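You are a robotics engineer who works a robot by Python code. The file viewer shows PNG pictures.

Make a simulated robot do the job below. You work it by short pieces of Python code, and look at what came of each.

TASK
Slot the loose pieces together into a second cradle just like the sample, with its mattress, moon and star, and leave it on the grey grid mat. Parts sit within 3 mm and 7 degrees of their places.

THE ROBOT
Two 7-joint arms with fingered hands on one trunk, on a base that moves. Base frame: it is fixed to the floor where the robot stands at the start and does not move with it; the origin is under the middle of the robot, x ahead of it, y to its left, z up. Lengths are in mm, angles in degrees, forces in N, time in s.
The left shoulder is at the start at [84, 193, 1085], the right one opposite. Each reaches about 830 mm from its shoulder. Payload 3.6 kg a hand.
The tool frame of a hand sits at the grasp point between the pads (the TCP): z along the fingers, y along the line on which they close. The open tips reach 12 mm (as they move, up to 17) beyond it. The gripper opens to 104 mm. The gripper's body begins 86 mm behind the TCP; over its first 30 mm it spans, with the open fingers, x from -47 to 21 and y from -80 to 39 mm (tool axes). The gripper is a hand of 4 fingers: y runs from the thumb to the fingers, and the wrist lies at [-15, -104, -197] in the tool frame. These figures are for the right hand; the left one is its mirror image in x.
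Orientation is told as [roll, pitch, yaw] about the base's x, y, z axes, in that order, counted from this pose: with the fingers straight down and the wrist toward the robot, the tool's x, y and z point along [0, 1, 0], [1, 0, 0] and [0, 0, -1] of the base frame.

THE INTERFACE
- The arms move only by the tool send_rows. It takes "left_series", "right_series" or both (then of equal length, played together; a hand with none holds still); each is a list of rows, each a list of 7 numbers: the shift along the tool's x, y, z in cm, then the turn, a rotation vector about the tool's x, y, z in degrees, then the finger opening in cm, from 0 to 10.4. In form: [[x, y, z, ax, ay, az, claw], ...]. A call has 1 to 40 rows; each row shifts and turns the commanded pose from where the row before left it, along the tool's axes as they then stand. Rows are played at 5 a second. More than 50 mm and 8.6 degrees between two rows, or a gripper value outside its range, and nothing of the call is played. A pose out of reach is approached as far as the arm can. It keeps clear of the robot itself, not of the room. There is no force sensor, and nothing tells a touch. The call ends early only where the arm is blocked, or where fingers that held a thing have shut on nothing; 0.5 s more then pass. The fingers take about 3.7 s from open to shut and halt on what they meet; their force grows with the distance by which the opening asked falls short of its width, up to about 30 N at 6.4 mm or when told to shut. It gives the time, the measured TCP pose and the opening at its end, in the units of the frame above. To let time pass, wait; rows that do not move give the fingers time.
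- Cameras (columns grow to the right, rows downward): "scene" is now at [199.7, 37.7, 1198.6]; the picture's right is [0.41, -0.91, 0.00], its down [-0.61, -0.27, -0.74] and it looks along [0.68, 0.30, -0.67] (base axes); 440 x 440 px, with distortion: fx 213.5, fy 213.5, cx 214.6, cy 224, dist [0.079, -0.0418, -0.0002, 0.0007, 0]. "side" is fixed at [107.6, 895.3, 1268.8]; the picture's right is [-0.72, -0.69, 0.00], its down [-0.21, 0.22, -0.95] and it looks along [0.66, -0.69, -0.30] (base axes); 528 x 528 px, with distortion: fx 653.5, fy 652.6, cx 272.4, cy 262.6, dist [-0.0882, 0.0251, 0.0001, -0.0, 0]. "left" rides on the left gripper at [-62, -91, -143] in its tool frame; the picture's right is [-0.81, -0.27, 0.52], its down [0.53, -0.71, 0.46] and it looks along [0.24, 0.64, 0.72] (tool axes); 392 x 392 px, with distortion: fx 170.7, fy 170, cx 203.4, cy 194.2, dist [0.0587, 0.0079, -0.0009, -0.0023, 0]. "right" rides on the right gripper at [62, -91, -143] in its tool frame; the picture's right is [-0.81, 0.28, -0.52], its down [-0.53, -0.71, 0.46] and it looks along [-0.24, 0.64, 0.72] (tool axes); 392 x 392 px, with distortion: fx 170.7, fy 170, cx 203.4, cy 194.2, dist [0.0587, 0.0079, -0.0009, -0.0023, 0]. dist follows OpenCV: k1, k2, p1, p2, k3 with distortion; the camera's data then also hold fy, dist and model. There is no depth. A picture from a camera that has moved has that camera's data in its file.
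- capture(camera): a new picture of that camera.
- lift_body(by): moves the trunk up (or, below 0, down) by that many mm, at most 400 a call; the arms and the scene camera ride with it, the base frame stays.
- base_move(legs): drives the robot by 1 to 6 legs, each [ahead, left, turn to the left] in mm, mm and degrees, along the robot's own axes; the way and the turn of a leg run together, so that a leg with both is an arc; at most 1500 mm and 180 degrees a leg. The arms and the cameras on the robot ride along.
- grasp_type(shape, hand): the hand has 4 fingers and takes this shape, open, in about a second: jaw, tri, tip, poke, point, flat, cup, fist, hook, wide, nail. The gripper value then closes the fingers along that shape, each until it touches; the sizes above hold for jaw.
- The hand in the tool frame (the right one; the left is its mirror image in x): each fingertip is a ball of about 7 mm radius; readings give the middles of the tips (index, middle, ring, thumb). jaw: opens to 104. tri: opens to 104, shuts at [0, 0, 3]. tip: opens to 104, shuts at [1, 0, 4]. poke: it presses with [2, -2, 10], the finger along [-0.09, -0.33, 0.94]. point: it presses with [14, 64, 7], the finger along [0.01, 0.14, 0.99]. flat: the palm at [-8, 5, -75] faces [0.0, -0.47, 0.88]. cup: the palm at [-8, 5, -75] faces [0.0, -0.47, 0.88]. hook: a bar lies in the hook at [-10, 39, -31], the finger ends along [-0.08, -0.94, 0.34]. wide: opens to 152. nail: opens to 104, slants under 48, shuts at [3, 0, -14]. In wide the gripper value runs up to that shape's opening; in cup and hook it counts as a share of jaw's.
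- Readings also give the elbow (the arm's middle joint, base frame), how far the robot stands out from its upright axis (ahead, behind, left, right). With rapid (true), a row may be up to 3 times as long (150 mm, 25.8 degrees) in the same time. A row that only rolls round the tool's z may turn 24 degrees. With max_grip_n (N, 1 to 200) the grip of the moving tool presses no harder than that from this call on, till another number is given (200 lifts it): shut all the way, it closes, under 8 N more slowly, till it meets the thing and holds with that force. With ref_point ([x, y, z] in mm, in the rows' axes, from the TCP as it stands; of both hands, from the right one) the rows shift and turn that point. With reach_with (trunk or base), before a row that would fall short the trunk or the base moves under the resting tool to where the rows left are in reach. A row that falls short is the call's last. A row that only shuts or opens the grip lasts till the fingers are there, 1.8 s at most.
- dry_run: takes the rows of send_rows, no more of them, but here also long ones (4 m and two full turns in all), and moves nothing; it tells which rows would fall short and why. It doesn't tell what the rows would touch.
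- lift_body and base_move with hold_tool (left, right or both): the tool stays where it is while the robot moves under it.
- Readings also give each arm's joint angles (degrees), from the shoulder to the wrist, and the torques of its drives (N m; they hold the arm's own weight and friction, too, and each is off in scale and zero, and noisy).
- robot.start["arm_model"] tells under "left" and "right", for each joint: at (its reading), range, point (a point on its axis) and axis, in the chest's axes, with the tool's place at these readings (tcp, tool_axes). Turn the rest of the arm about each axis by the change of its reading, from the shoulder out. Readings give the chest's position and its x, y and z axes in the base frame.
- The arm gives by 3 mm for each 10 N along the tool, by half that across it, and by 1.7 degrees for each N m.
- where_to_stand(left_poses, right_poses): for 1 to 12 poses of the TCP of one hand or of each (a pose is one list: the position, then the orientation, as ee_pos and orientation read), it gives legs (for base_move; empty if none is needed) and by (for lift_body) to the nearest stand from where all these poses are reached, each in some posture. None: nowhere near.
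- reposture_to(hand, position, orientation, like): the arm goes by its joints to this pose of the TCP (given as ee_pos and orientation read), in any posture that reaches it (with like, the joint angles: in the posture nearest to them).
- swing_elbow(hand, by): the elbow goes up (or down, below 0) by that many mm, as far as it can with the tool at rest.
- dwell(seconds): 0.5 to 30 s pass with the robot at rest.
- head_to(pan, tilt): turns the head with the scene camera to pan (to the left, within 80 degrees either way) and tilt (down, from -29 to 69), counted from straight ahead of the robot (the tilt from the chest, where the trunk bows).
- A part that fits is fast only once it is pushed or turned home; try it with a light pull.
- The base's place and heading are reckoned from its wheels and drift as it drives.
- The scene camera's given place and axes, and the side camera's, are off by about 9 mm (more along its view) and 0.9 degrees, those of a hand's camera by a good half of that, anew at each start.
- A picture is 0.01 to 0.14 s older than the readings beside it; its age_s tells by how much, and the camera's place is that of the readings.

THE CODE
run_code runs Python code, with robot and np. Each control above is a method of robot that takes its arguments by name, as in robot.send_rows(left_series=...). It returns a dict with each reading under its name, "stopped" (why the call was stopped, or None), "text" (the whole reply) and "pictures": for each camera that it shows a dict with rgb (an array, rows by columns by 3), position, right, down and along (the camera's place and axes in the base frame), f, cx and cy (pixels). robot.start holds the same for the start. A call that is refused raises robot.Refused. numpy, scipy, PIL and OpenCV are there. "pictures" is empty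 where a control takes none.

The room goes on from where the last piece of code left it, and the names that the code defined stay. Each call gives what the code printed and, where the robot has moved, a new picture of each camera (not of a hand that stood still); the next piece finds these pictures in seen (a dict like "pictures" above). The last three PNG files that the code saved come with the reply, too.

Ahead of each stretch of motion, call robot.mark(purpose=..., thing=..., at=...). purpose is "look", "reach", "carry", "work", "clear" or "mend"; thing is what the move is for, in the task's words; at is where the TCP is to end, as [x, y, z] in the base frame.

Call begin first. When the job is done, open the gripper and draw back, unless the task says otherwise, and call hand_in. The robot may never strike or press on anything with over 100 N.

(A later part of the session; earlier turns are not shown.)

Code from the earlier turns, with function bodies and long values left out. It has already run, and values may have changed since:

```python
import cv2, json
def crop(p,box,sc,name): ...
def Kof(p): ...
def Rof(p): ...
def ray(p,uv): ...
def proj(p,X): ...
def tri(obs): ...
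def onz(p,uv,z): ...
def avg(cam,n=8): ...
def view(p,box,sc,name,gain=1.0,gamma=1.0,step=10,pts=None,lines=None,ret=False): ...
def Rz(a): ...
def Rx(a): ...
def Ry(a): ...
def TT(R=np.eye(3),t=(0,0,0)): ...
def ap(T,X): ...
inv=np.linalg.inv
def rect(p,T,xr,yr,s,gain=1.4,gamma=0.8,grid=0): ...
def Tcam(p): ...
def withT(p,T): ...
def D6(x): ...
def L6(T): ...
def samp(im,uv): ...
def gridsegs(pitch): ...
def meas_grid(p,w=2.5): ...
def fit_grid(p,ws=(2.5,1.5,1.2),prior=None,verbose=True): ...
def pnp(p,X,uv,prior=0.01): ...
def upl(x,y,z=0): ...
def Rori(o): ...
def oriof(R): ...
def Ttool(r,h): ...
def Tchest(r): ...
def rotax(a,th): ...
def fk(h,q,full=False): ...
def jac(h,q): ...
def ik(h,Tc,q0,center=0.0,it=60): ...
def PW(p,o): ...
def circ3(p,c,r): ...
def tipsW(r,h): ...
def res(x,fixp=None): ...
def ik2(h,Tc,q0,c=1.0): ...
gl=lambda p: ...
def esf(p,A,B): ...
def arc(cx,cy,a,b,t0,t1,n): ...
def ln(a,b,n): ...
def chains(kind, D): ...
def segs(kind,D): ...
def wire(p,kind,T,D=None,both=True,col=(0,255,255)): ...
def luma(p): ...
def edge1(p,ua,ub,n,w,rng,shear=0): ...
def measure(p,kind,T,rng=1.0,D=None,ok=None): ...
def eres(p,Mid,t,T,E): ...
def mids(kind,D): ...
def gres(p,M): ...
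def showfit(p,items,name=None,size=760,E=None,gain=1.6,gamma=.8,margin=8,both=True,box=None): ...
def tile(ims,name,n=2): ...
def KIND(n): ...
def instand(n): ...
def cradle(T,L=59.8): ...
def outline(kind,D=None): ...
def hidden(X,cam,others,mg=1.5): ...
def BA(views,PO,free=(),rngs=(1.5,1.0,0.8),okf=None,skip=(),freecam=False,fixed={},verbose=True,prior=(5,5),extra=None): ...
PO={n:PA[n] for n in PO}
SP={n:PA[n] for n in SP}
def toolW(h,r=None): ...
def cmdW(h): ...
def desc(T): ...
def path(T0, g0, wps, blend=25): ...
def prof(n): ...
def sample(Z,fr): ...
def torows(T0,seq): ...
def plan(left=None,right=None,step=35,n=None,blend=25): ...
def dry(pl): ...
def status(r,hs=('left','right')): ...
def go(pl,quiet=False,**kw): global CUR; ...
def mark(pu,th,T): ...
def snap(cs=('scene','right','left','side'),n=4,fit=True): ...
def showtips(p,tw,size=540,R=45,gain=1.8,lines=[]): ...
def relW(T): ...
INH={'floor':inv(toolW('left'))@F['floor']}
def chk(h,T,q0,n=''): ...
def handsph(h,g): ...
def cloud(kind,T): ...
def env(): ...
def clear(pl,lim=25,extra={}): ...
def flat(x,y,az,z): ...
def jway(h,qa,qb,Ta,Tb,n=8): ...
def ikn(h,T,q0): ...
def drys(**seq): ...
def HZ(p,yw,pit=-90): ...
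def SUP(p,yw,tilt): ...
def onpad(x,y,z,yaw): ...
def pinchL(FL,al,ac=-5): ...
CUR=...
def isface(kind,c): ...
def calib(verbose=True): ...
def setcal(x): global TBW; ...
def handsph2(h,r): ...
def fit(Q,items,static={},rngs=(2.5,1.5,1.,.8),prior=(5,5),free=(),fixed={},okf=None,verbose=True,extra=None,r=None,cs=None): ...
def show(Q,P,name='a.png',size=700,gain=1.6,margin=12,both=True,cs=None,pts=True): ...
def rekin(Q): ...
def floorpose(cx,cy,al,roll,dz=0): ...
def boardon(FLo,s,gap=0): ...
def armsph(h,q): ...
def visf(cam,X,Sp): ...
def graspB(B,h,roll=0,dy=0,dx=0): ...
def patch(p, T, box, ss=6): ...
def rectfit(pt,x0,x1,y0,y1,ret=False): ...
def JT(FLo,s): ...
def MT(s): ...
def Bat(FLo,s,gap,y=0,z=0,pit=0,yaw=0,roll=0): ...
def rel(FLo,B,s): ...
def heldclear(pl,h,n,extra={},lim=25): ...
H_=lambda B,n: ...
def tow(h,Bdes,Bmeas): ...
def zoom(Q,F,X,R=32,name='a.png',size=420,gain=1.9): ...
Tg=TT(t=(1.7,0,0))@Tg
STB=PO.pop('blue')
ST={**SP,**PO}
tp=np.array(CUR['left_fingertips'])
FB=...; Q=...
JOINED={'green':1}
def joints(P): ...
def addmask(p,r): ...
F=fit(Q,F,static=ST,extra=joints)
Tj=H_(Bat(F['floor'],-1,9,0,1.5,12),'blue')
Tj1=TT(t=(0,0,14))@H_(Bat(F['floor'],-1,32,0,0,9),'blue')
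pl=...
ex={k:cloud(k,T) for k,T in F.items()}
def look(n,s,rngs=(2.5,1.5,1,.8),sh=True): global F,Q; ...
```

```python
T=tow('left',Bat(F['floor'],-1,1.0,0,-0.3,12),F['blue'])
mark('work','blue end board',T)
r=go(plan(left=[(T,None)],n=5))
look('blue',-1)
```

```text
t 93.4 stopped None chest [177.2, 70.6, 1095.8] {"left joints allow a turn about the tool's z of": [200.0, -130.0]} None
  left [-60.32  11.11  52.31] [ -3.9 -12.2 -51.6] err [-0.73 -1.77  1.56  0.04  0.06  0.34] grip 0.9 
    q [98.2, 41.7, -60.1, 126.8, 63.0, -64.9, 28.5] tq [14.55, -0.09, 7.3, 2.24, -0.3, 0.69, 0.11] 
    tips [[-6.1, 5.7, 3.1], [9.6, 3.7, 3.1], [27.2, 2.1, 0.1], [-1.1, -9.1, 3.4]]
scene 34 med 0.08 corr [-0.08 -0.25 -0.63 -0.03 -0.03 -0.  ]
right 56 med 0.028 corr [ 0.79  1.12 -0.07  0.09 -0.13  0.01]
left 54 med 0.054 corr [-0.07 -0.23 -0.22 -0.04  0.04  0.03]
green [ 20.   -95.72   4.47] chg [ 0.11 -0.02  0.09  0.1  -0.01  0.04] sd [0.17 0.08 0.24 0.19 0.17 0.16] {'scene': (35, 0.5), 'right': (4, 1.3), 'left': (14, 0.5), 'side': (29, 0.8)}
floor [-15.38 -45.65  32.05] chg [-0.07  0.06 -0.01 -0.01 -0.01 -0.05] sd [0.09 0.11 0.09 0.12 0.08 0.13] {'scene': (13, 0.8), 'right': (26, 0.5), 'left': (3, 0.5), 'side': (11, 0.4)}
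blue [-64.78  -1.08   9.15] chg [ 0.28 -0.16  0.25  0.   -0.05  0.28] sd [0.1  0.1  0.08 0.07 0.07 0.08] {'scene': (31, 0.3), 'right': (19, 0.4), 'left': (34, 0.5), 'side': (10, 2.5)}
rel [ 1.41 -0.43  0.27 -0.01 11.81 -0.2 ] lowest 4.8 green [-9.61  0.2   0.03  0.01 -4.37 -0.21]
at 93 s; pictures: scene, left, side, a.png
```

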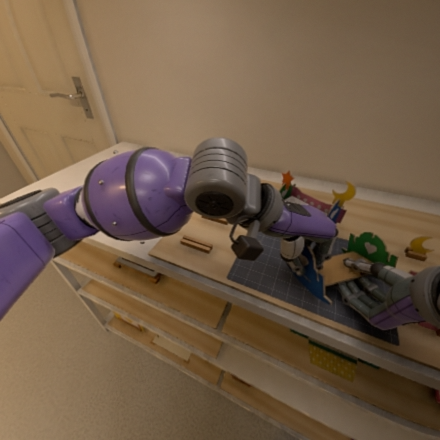

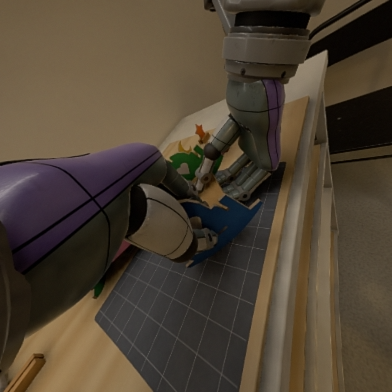

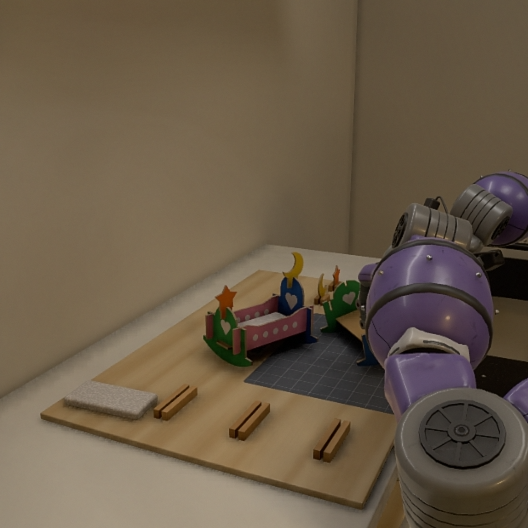

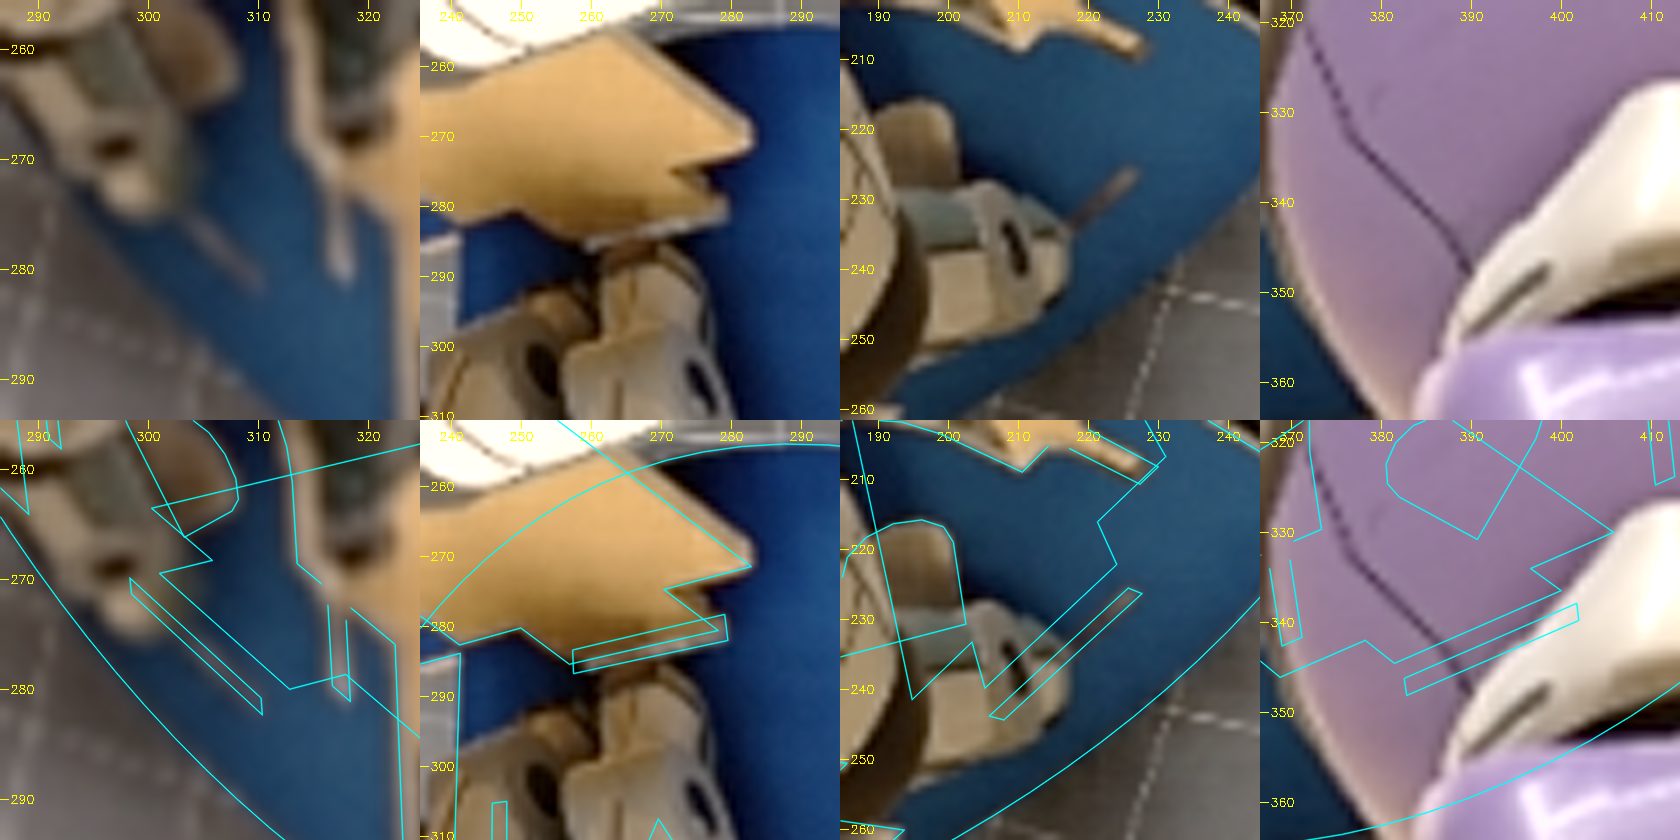

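```python
T=tow('left',Bat(F['floor'],-1,-1.3,-0.1,-0.4,11.8),F['blue'])
r=go(plan(left=[(T,None)],n=3))
look('blue',-1)
```

```text
t 94.3 stopped None chest [177.2, 70.6, 1095.8] {"left joints allow a turn about the tool's z of": [200.0, -130.0]} None
  left [-59.05   8.11  50.51] [ -3.9 -12.3 -51.2] err [-1.18 -1.61  2.81 -0.14  0.13  0.15] grip 0.0 
    q [98.2, 41.0, -60.3, 126.6, 62.0, -65.2, 29.4] tq [13.55, -0.62, 7.16, 2.29, -0.46, 0.77, 0.16] 
    tips [[-6.8, 4.8, 3.7], [9.6, 3.7, 3.1], [28.1, 3.3, 0.6], [-0.5, -8.8, 2.8]]
scene 33 med 0.069 corr [-0.48  0.08 -0.14  0.    0.05 -0.  ]
right 52 med 0.032 corr [ 1.02  0.82  0.17  0.05 -0.21 -0.04]
left 56 med 0.038 corr [-0.45  0.62 -1.45 -0.01  0.06 -0.02]
green [ 19.91 -95.43   4.58] chg [-0.09  0.16  0.27 -0.49 -0.23  0.39] sd [0.23 0.1  0.24 0.26 0.23 0.22] {'scene': (35, 0.5), 'left': (14, 0.7), 'side': (30, 1.0)}
floor [-15.38 -45.79  31.73] chg [ 0.12  0.   -0.33 -0.2  -0.54  0.23] sd [0.09 0.11 0.09 0.11 0.09 0.13] {'scene': (12, 0.6), 'right': (27, 0.3), 'left': (3, 0.5), 'side': (11, 0.3)}
blue [-63.55  -3.63   7.36] chg [-0.22  0.15  0.49 -0.64 -1.08 -0.31] sd [0.12 0.09 0.09 0.07 0.08 0.1 ] {'scene': (28, 0.3), 'right': (17, 0.8), 'left': (31, 0.5), 'side': (12, 0.7)}
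rel [-1.43 -0.21 -0.6  -0.61 10.83 -1.13] lowest 3.3 green [-9.77  0.24 -0.03 -0.18 -3.33 -0.69]
at 94 s; pictures: scene, side, a.png
```

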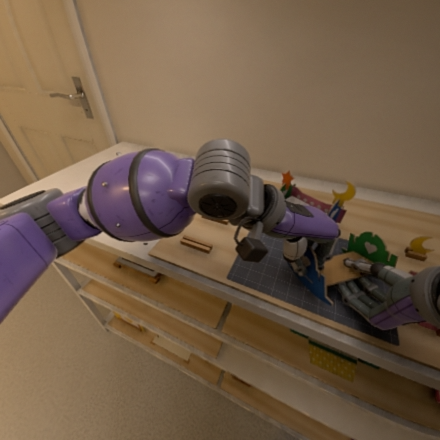

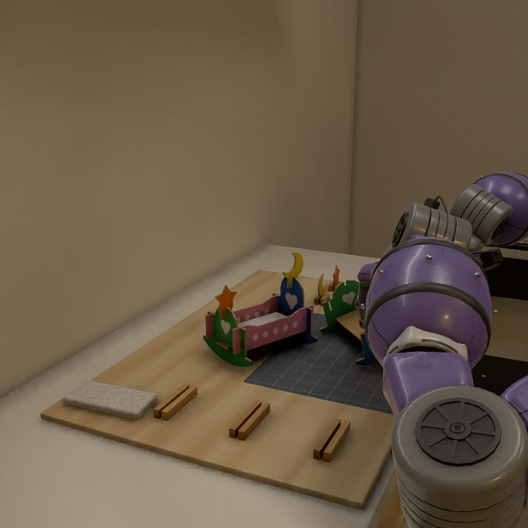

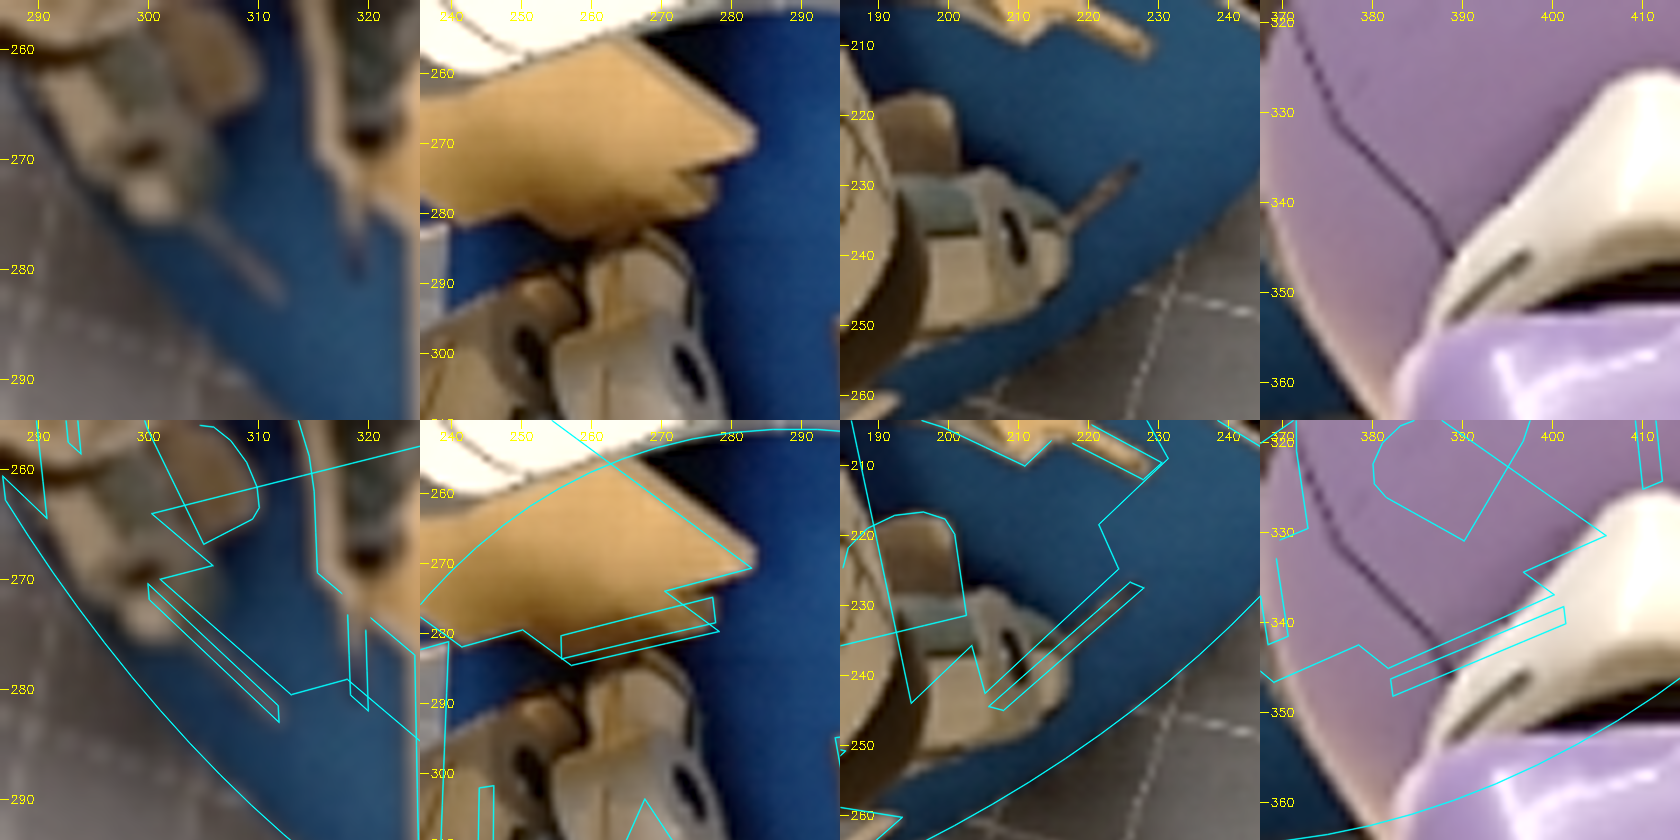

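```python
T1=tow('left',Bat(F['floor'],-1,-2.6,-0.1,0.4,6),F['blue']);T2=tow('left',Bat(F['floor'],-1,-5.0,-0.1,0.3,1.5),F['blue'])
r=go(plan(left=[(T1,None,.4),(T2,None,.5)],n=5,blend=2))
look('blue',-1)
```

```text
t 95.8 stopped None chest [176.2, 70.9, 1094.6] {"left joints allow a turn about the tool's z of": [180.0, -180.0]} None
  left [-54.19   2.68  53.31] [ -5.2  -3.1 -52.4] err [-1.75 -0.76  1.06 -0.15  0.2  -0.02] grip 0.0 
    q [105.0, 35.6, -63.2, 118.5, 70.9, -72.4, 26.9] tq [15.76, -1.16, 7.38, 1.92, -0.29, 0.56, 0.18] 
    tips [[-6.8, 4.8, 3.7], [12.0, 3.9, 3.3], [28.1, 3.3, 0.6], [-0.5, -8.8, 2.8]]
scene 56 med 0.1 corr [-0.79  0.46  0.49  0.04  0.11 -0.01]
right 48 med 0.021 corr [ 0.89  1.04 -0.06  0.08 -0.14 -0.01]
left 56 med 0.049 corr [-0.39  0.67 -1.65  0.14  0.03 -0.06]
green [ 19.   -94.89   4.27] chg [ 0.21 -0.35  1.03 -2.59 -1.15 -0.29] sd [0.26 0.15 0.56 0.47 0.42 0.2 ] {'scene': (28, 0.4), 'left': (4, 0.9), 'side': (22, 1.2)}
floor [-15.26 -45.6   31.87] chg [-0.07  0.16  0.19  0.14  0.46 -0.58] sd [0.1  0.13 0.11 0.12 0.09 0.17] {'scene': (8, 0.6), 'right': (23, 0.4), 'left': (4, 0.4), 'side': (8, 0.3)}
blue [-63.84  -3.25   8.84] chg [-0.93 -0.9   0.47 -0.66  0.02 -0.02] sd [0.12 0.09 0.1  0.1  0.09 0.1 ] {'scene': (35, 0.4), 'right': (13, 0.9), 'left': (31, 0.7), 'side': (6, 0.9)}
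rel [-5.61  0.72  0.35  0.05  1.35  0.76] lowest 4.5 green [-9.51  0.34 -0.05  0.02 -1.2  -1.26]
at 96 s; pictures: scene, left, side, a.png
```

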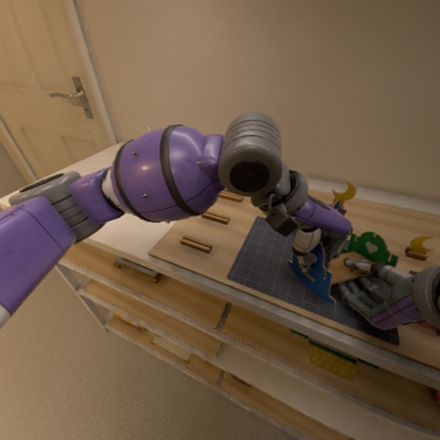

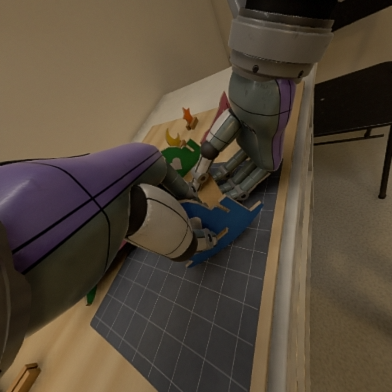

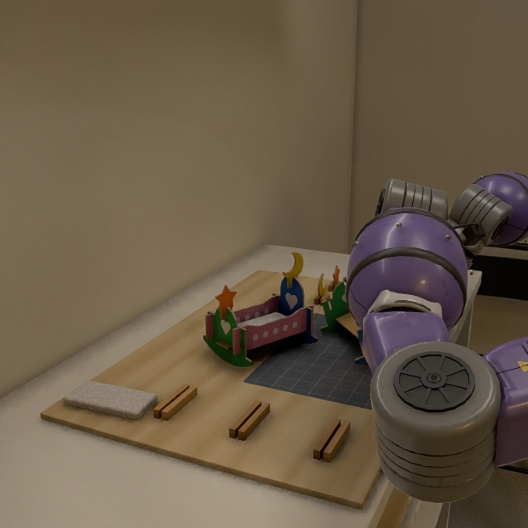

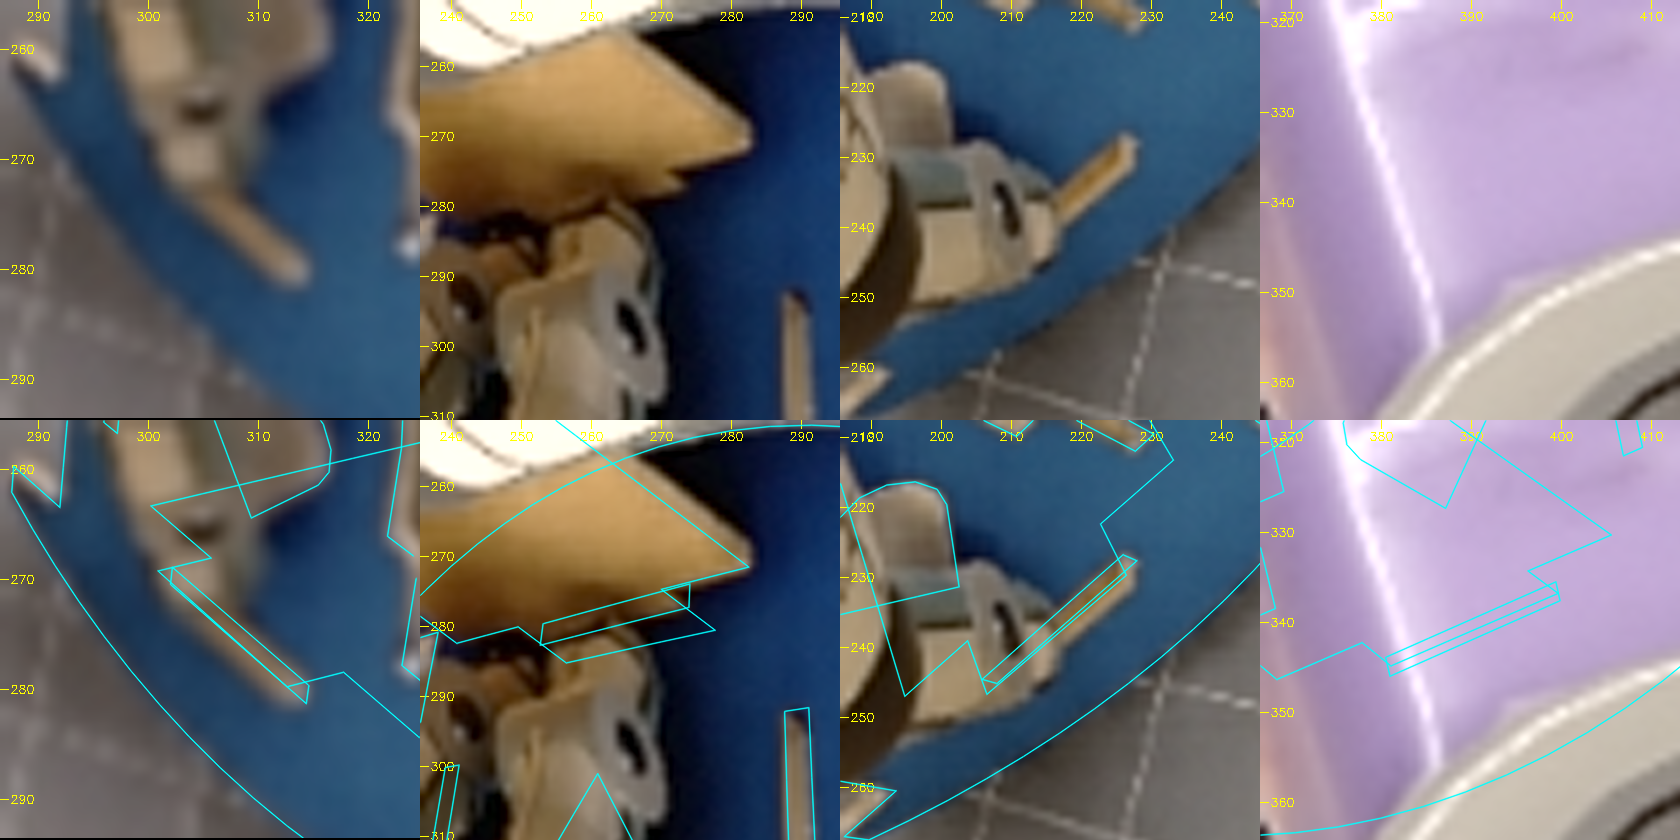

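```python
T=tow('left',Bat(F['floor'],-1,-10.6,0.3,0.0,1.2,0.3),F['blue'])
mark('work','blue end board',T)
r=go(plan(left=[(T,None)],n=4))
JOINED['blue']=-1
look('blue',-1);show(Q,F,'b.png',size=800);status(r,['right'])
```

```text
t 97.0 stopped None chest [176.2, 70.9, 1094.6] {"left joints allow a turn about the tool's z of": [180.0, -150.0]} None
  left [-50.31   0.14  52.01] [ -5.2  -3.  -52.8] err [-0.82 -1.41  1.63 -0.08  0.17 -0.12] grip 0.0 
    q [105.0, 34.8, -63.4, 117.2, 70.9, -72.1, 25.9] tq [16.05, -1.2, 7.43, 2.05, -0.44, 0.7, 0.14] 
    tips [[-6.8, 4.8, 3.7], [12.0, 3.9, 3.3], [28.1, 3.3, 0.6], [-0.5, -8.8, 2.8]]
scene 61 med 0.092 corr [-0.76  0.27  0.38  0.03  0.1   0.04]
right 47 med 0.032 corr [ 1.14  0.91  0.12  0.06 -0.24 -0.05]
left 58 med 0.039 corr [ 1.04  0.73 -0.99  0.01  0.13  0.  ]
green [ 18.71 -94.55   4.34] chg [ 0.01  0.06  0.45 -1.34 -0.48  0.23] sd [0.24 0.14 0.6  0.51 0.49 0.19] {'scene': (29, 0.5), 'left': (7, 0.8), 'side': (18, 0.8)}
floor [-15.05 -45.81  31.53] chg [ 0.3   0.11 -0.31 -0.27 -0.4   0.01] sd [0.1  0.11 0.09 0.09 0.08 0.14] {'scene': (8, 0.4), 'right': (22, 0.3), 'left': (4, 0.3), 'side': (8, 0.3)}
blue [-61.8   -5.08   7.69] chg [ 0.9  -0.14  1.61 -3.04 -0.17  0.28] sd [0.12 0.1  0.13 0.11 0.12 0.1 ] {'scene': (36, 0.6), 'right': (10, 0.8), 'left': (28, 0.4), 'side': (7, 1.3)}
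rel [-9.57  0.11  0.03  0.06 -2.29  0.23] lowest 3.2 green [-9.63  0.32 -0.05  0.07  0.55 -1.75]
t 97.0 stopped None chest [176.2, 70.9, 1094.6] {"left joints allow a turn about the tool's z of": [180.0, -150.0]} None
  right [-12.81 -59.93  33.61] [  20.5   69.3 -119. ] err [-1.47  0.12 -0.07 -0.08  0.04  0.1 ] grip 0.0 
    q [109.3, 54.0, -78.7, 132.7, -121.7, 72.1, 36.6] tq [12.69, 2.53, 7.06, 0.71, -0.45, -0.44, -0.02] 
    tips [[5.6, 5.8, 4.1], [-10.1, 5.5, 4.1], [-27.9, 1.2, 0.6], [0.8, -8.1, 3.4]]
at 97 s; pictures: scene, left, side, a.png, b.png
```

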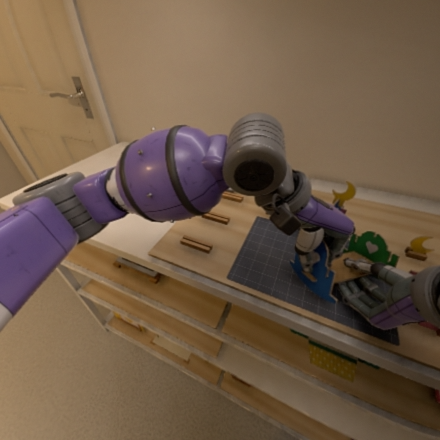

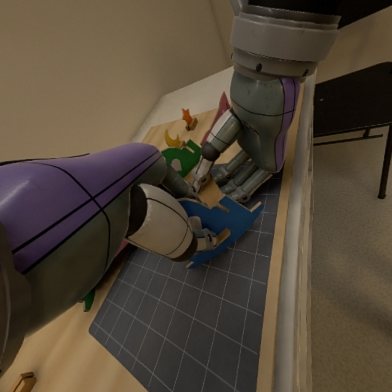

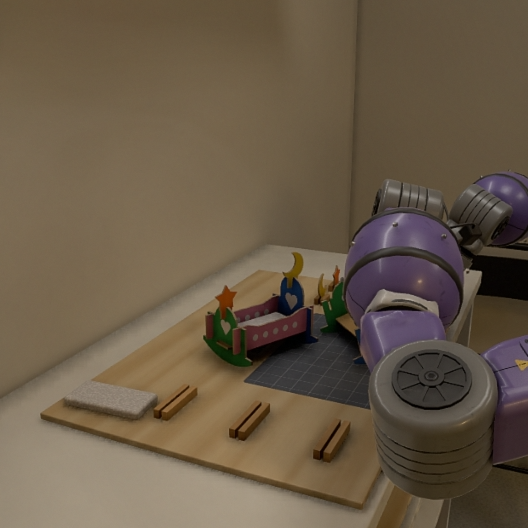

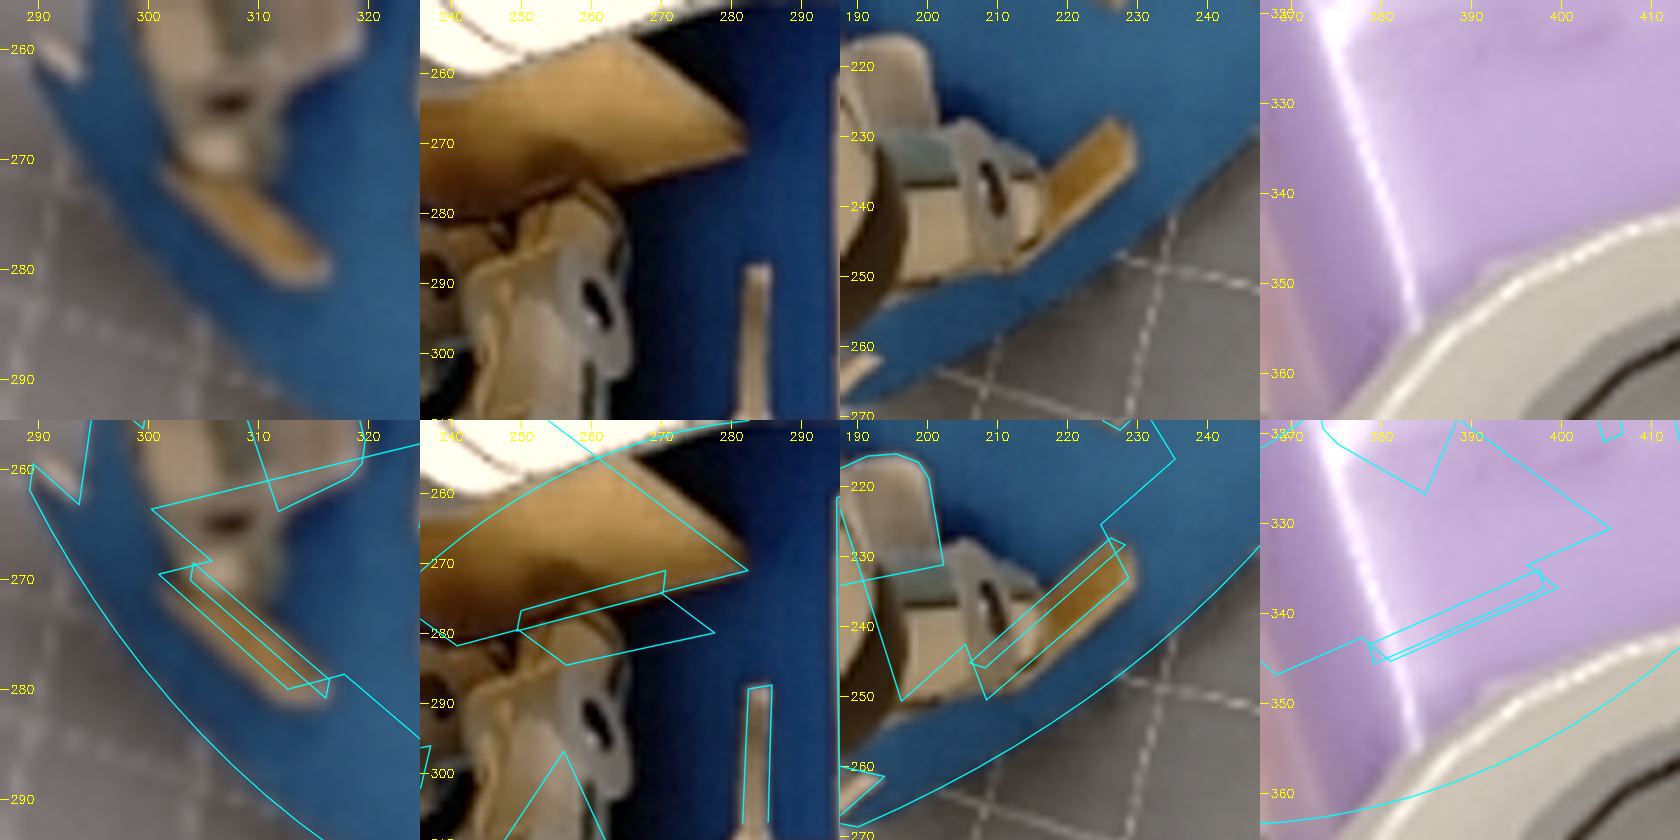

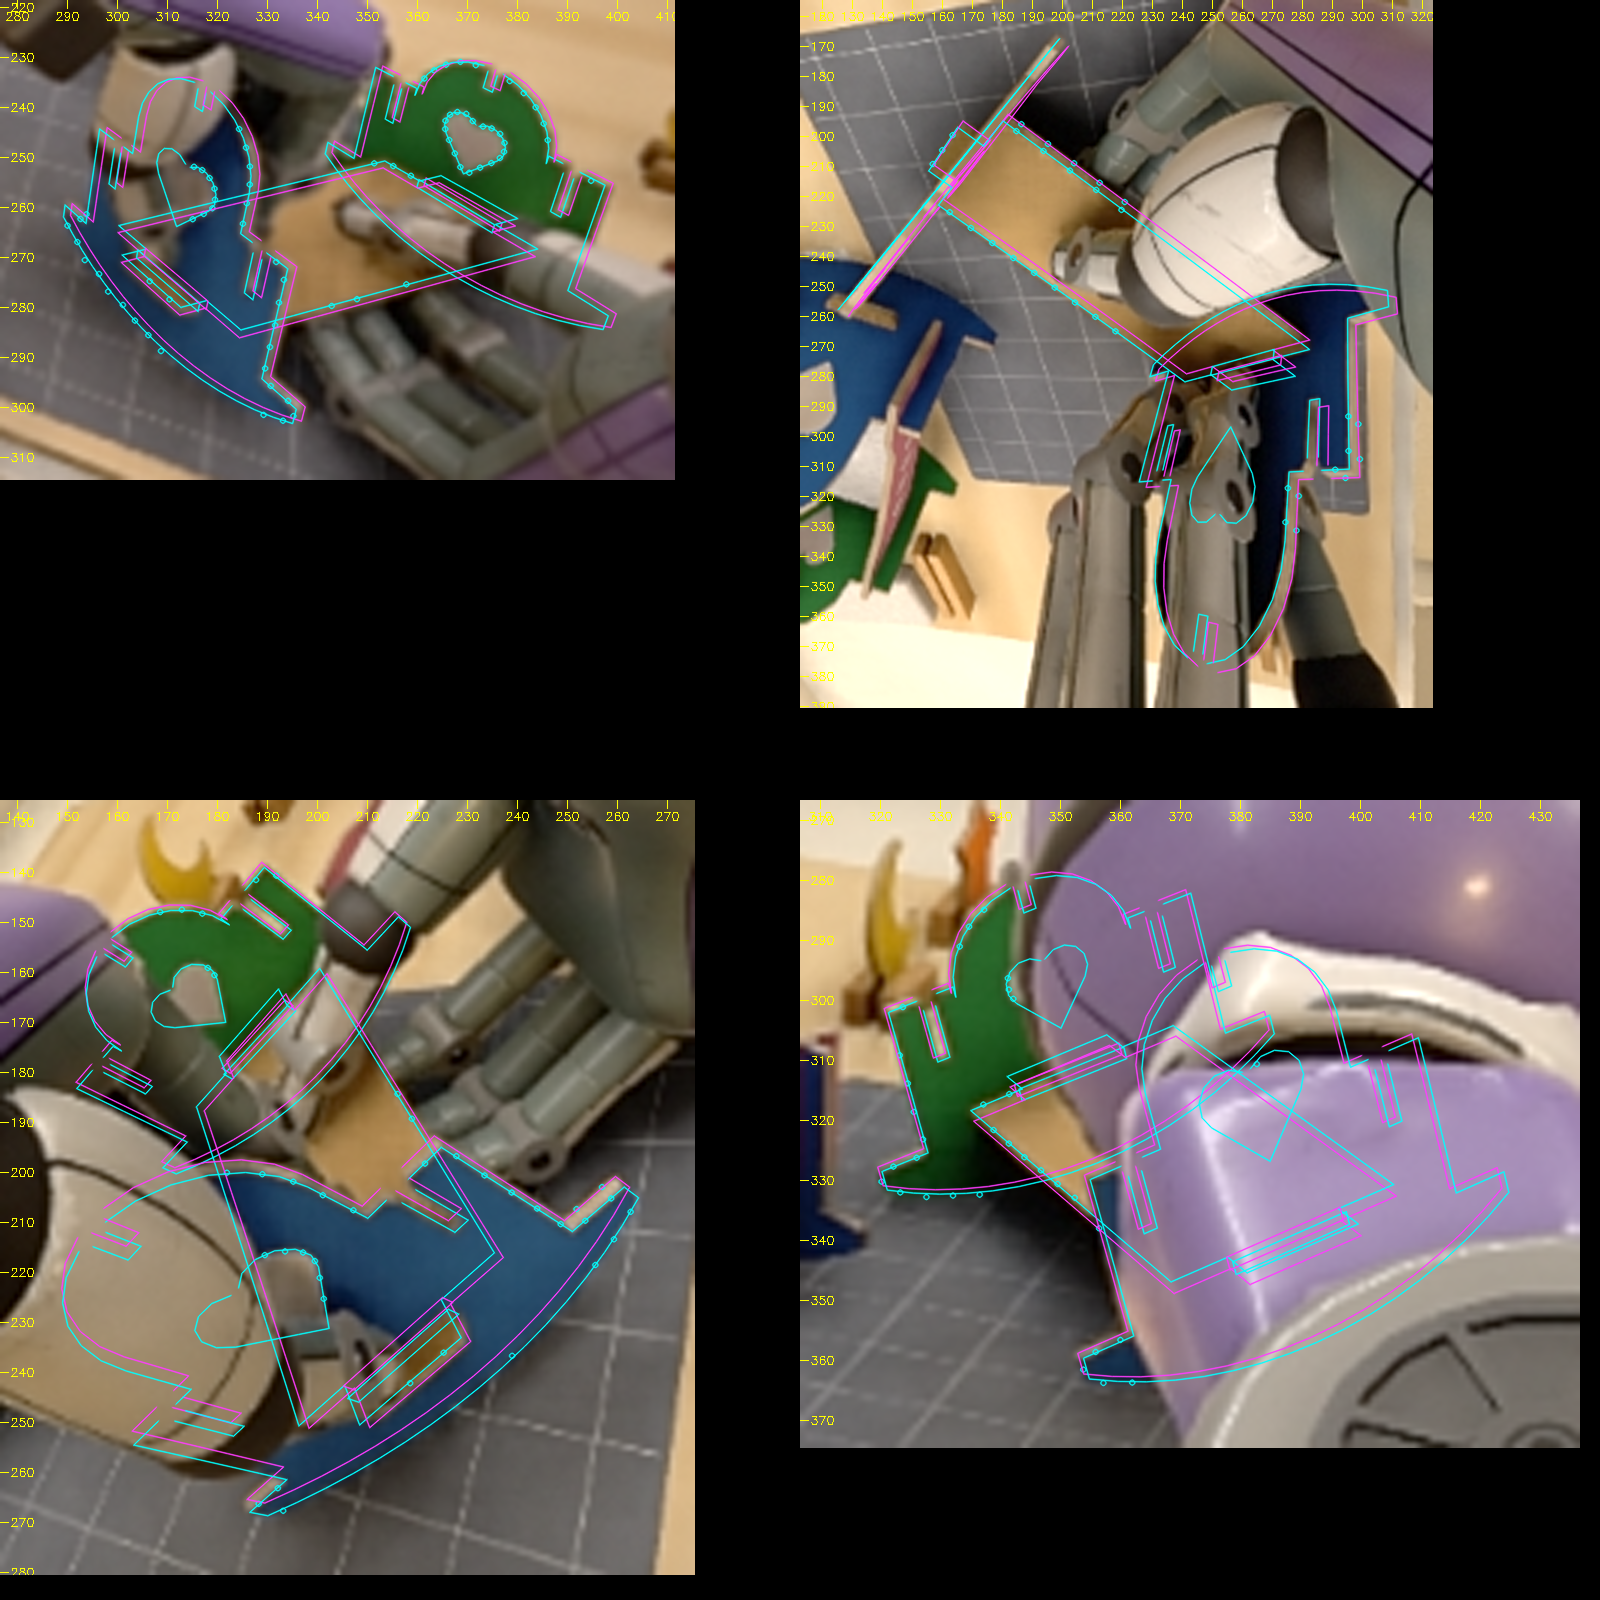

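```python
X,e=tri([(Q['scene'],(343.7,299.5)),(Q['left'],(236,193.7))]);print(X,e,ap(inv(toolW('right')),X))
print(L6(inv(toolW('right'))@F['floor']@SUP((0,0,0),90,0)));print(ap(inv(F['floor']),tipsW(CUR,'right')))
print('roll',np.degrees(np.arcsin(F['floor'][2,1])))
Tr=cmdW('right');To=Tr@D6(np.array([0,-2.0,0,0,0,5.]))
tpo=np.array([[6,14,4],[-11,14,4],[-27,15,0],[0,-15,3.]]);print(ap(inv(F['floor'])@toolW('right')@inv(Tr)@To,tpo))
Tb=TT(t=-55*F['floor'][:3,1])@To
pl=plan(right=[(Tb,20)],n=5);pl['right']=[(To,14)]+pl['right'];clear(pl,extra={k:cloud(k,T) for k,T in F.items()});d=dry(pl)
```

```text
[-56.37 -63.81   8.07] [array([ 3. , -2.1]), array([2.8, 3.6])] [-29.05  32.55 -25.7 ]
[-12.19  -2.04   7.47   2.93  -2.72   8.12]
[[ 18.52  -4.57  -5.05]
 [  2.95  -3.86  -6.99]
 [-15.43  -6.34  -5.11]
 [ 11.79  -4.3    8.04]]
roll -16.54976342028901
[[ 18.61  -4.99 -11.76]
 [  1.66  -4.17 -12.71]
 [-14.45  -7.44 -14.4 ]
 [ 11.04  -4.24  16.87]]
clearance {('right', 'railB'): (16.6, 1), ('right', 'floor'): (3.7, 2), ('right', 'table'): (6.0, 0)}
6 rows: every row is in reach
right fingertips at the last pose, as now bent (base frame): [[603.0, 97.0, 912.0], [589.0, 105.0, 912.0], [573.0, 113.0, 915.0], [600.0, 103.0, 925.0]]
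at 97 s; pictures: scene, side
```

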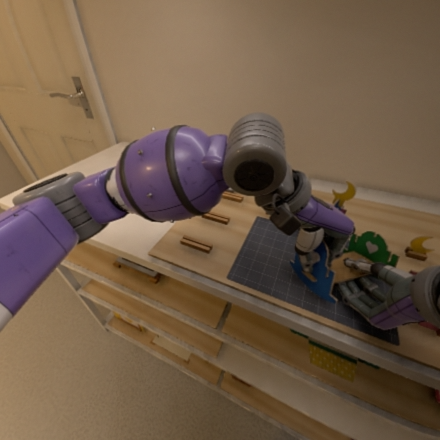

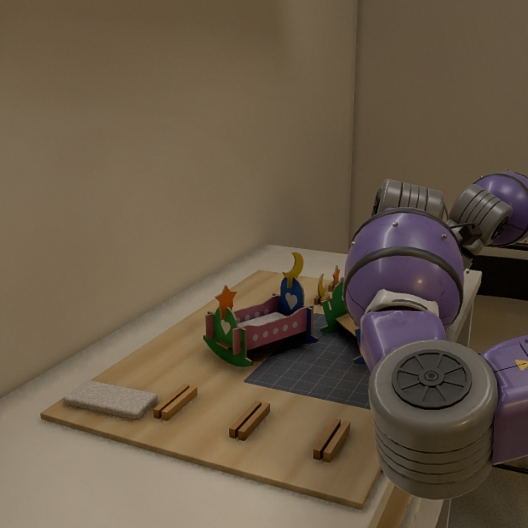

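```python
print(tri([(Q['scene'],(343.7,299.5)),(Q['left'],(237,183.5))]))
Tb2=TT(t=(-22,-25,40))@Tb
pl=plan(right=[(To@TT(t=(0,0,-4)),14,.4),(Tb,18),(Tb2,30,.8)],step=18,blend=4);pl['right']=[(Tr,12)]+[(T,max(g,12)) for T,g in pl['right']]
clear(pl,extra={k:cloud(k,T) for k,T in F.items()});d=dry(pl)
if 'every row' in d['text']:
    mark('clear','cradle floor',Tb2)
    r=go(pl)
    look('blue',-1,sh=False);show(Q,F,'b.png',size=800);print('roll',np.degrees(np.arcsin(F['floor'][2,1])))
```

```text
(array([-72.64, -56.66,  35.88]), [array([ 4.9, -4.6]), array([6.5, 6.6])])
clearance {('right', 'railB'): (17.2, 0), ('right', 'green'): (24.8, 0), ('right', 'floor'): (5.3, 3), ('right', 'table'): (2.3, 0)}
10 rows: every row is in reach
right fingertips at the last pose, as now bent (base frame): [[590.0, 66.0, 952.0], [577.0, 74.0, 952.0], [560.0, 82.0, 955.0], [587.0, 72.0, 965.0]]
t 100.7 stopped None chest [176.2, 70.9, 1094.6] {"right joints allow a turn about the tool's z of": [200.0, 0.0]} None
  right [ -72.21 -119.2    91.51] [   8.    70.7 -132.2] err [-1.01 -0.52  1.09  0.16 -0.06 -0.19] grip 27.8 
    q [113.1, 72.1, -68.9, 144.2, -103.1, 71.8, 33.1] tq [9.27, 2.14, 6.62, -1.3, -0.54, -0.44, 0.08] 
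    tips [[6.3, 21.7, 4.4], [-10.8, 22.4, 4.0], [-28.3, 22.6, -0.9], [-0.1, -22.9, 3.1]]
scene 75 med 0.092 corr [-1.1   0.22  0.63  0.01  0.14 -0.04]
right 49 med 0.063 corr [ 0.98  0.35 -0.52 -0.15 -0.38 -0.14]
left 70 med 0.047 corr [ 0.88  0.79 -1.09  0.06  0.15 -0.01]
green [ 16.01 -99.59   3.61] chg [ 4.89 -2.16 -2.15 -1.24 -1.84 -1.73] sd [0.16 0.08 0.18 0.15 0.16 0.16] {'scene': (44, 0.4), 'right': (11, 0.7), 'left': (21, 0.7), 'side': (15, 0.7)}
floor [-15.91 -49.57  31.19] chg [ 2.24 -2.93 -1.17  1.44  1.01 -3.01] sd [0.15 0.12 0.12 0.11 0.11 0.16] {'scene': (17, 0.6), 'right': (16, 0.3), 'left': (12, 0.4), 'side': (8, 0.2)}
blue [-60.04  -5.97   7.43] chg [-0.79  0.08 -1.71  2.17 -0.26 -0.49] sd [0.17 0.12 0.11 0.1  0.12 0.14] {'scene': (38, 0.4), 'right': (4, 0.4), 'left': (32, 0.5), 'side': (6, 0.8)}
rel [-8.06 -0.22  0.19  1.01  0.86  2.96] lowest 3.2 green [-9.3   0.58 -0.    0.35  0.76 -0.6 ]
roll -15.191903701641685
at 101 s; pictures: scene, right, side, b.png
```

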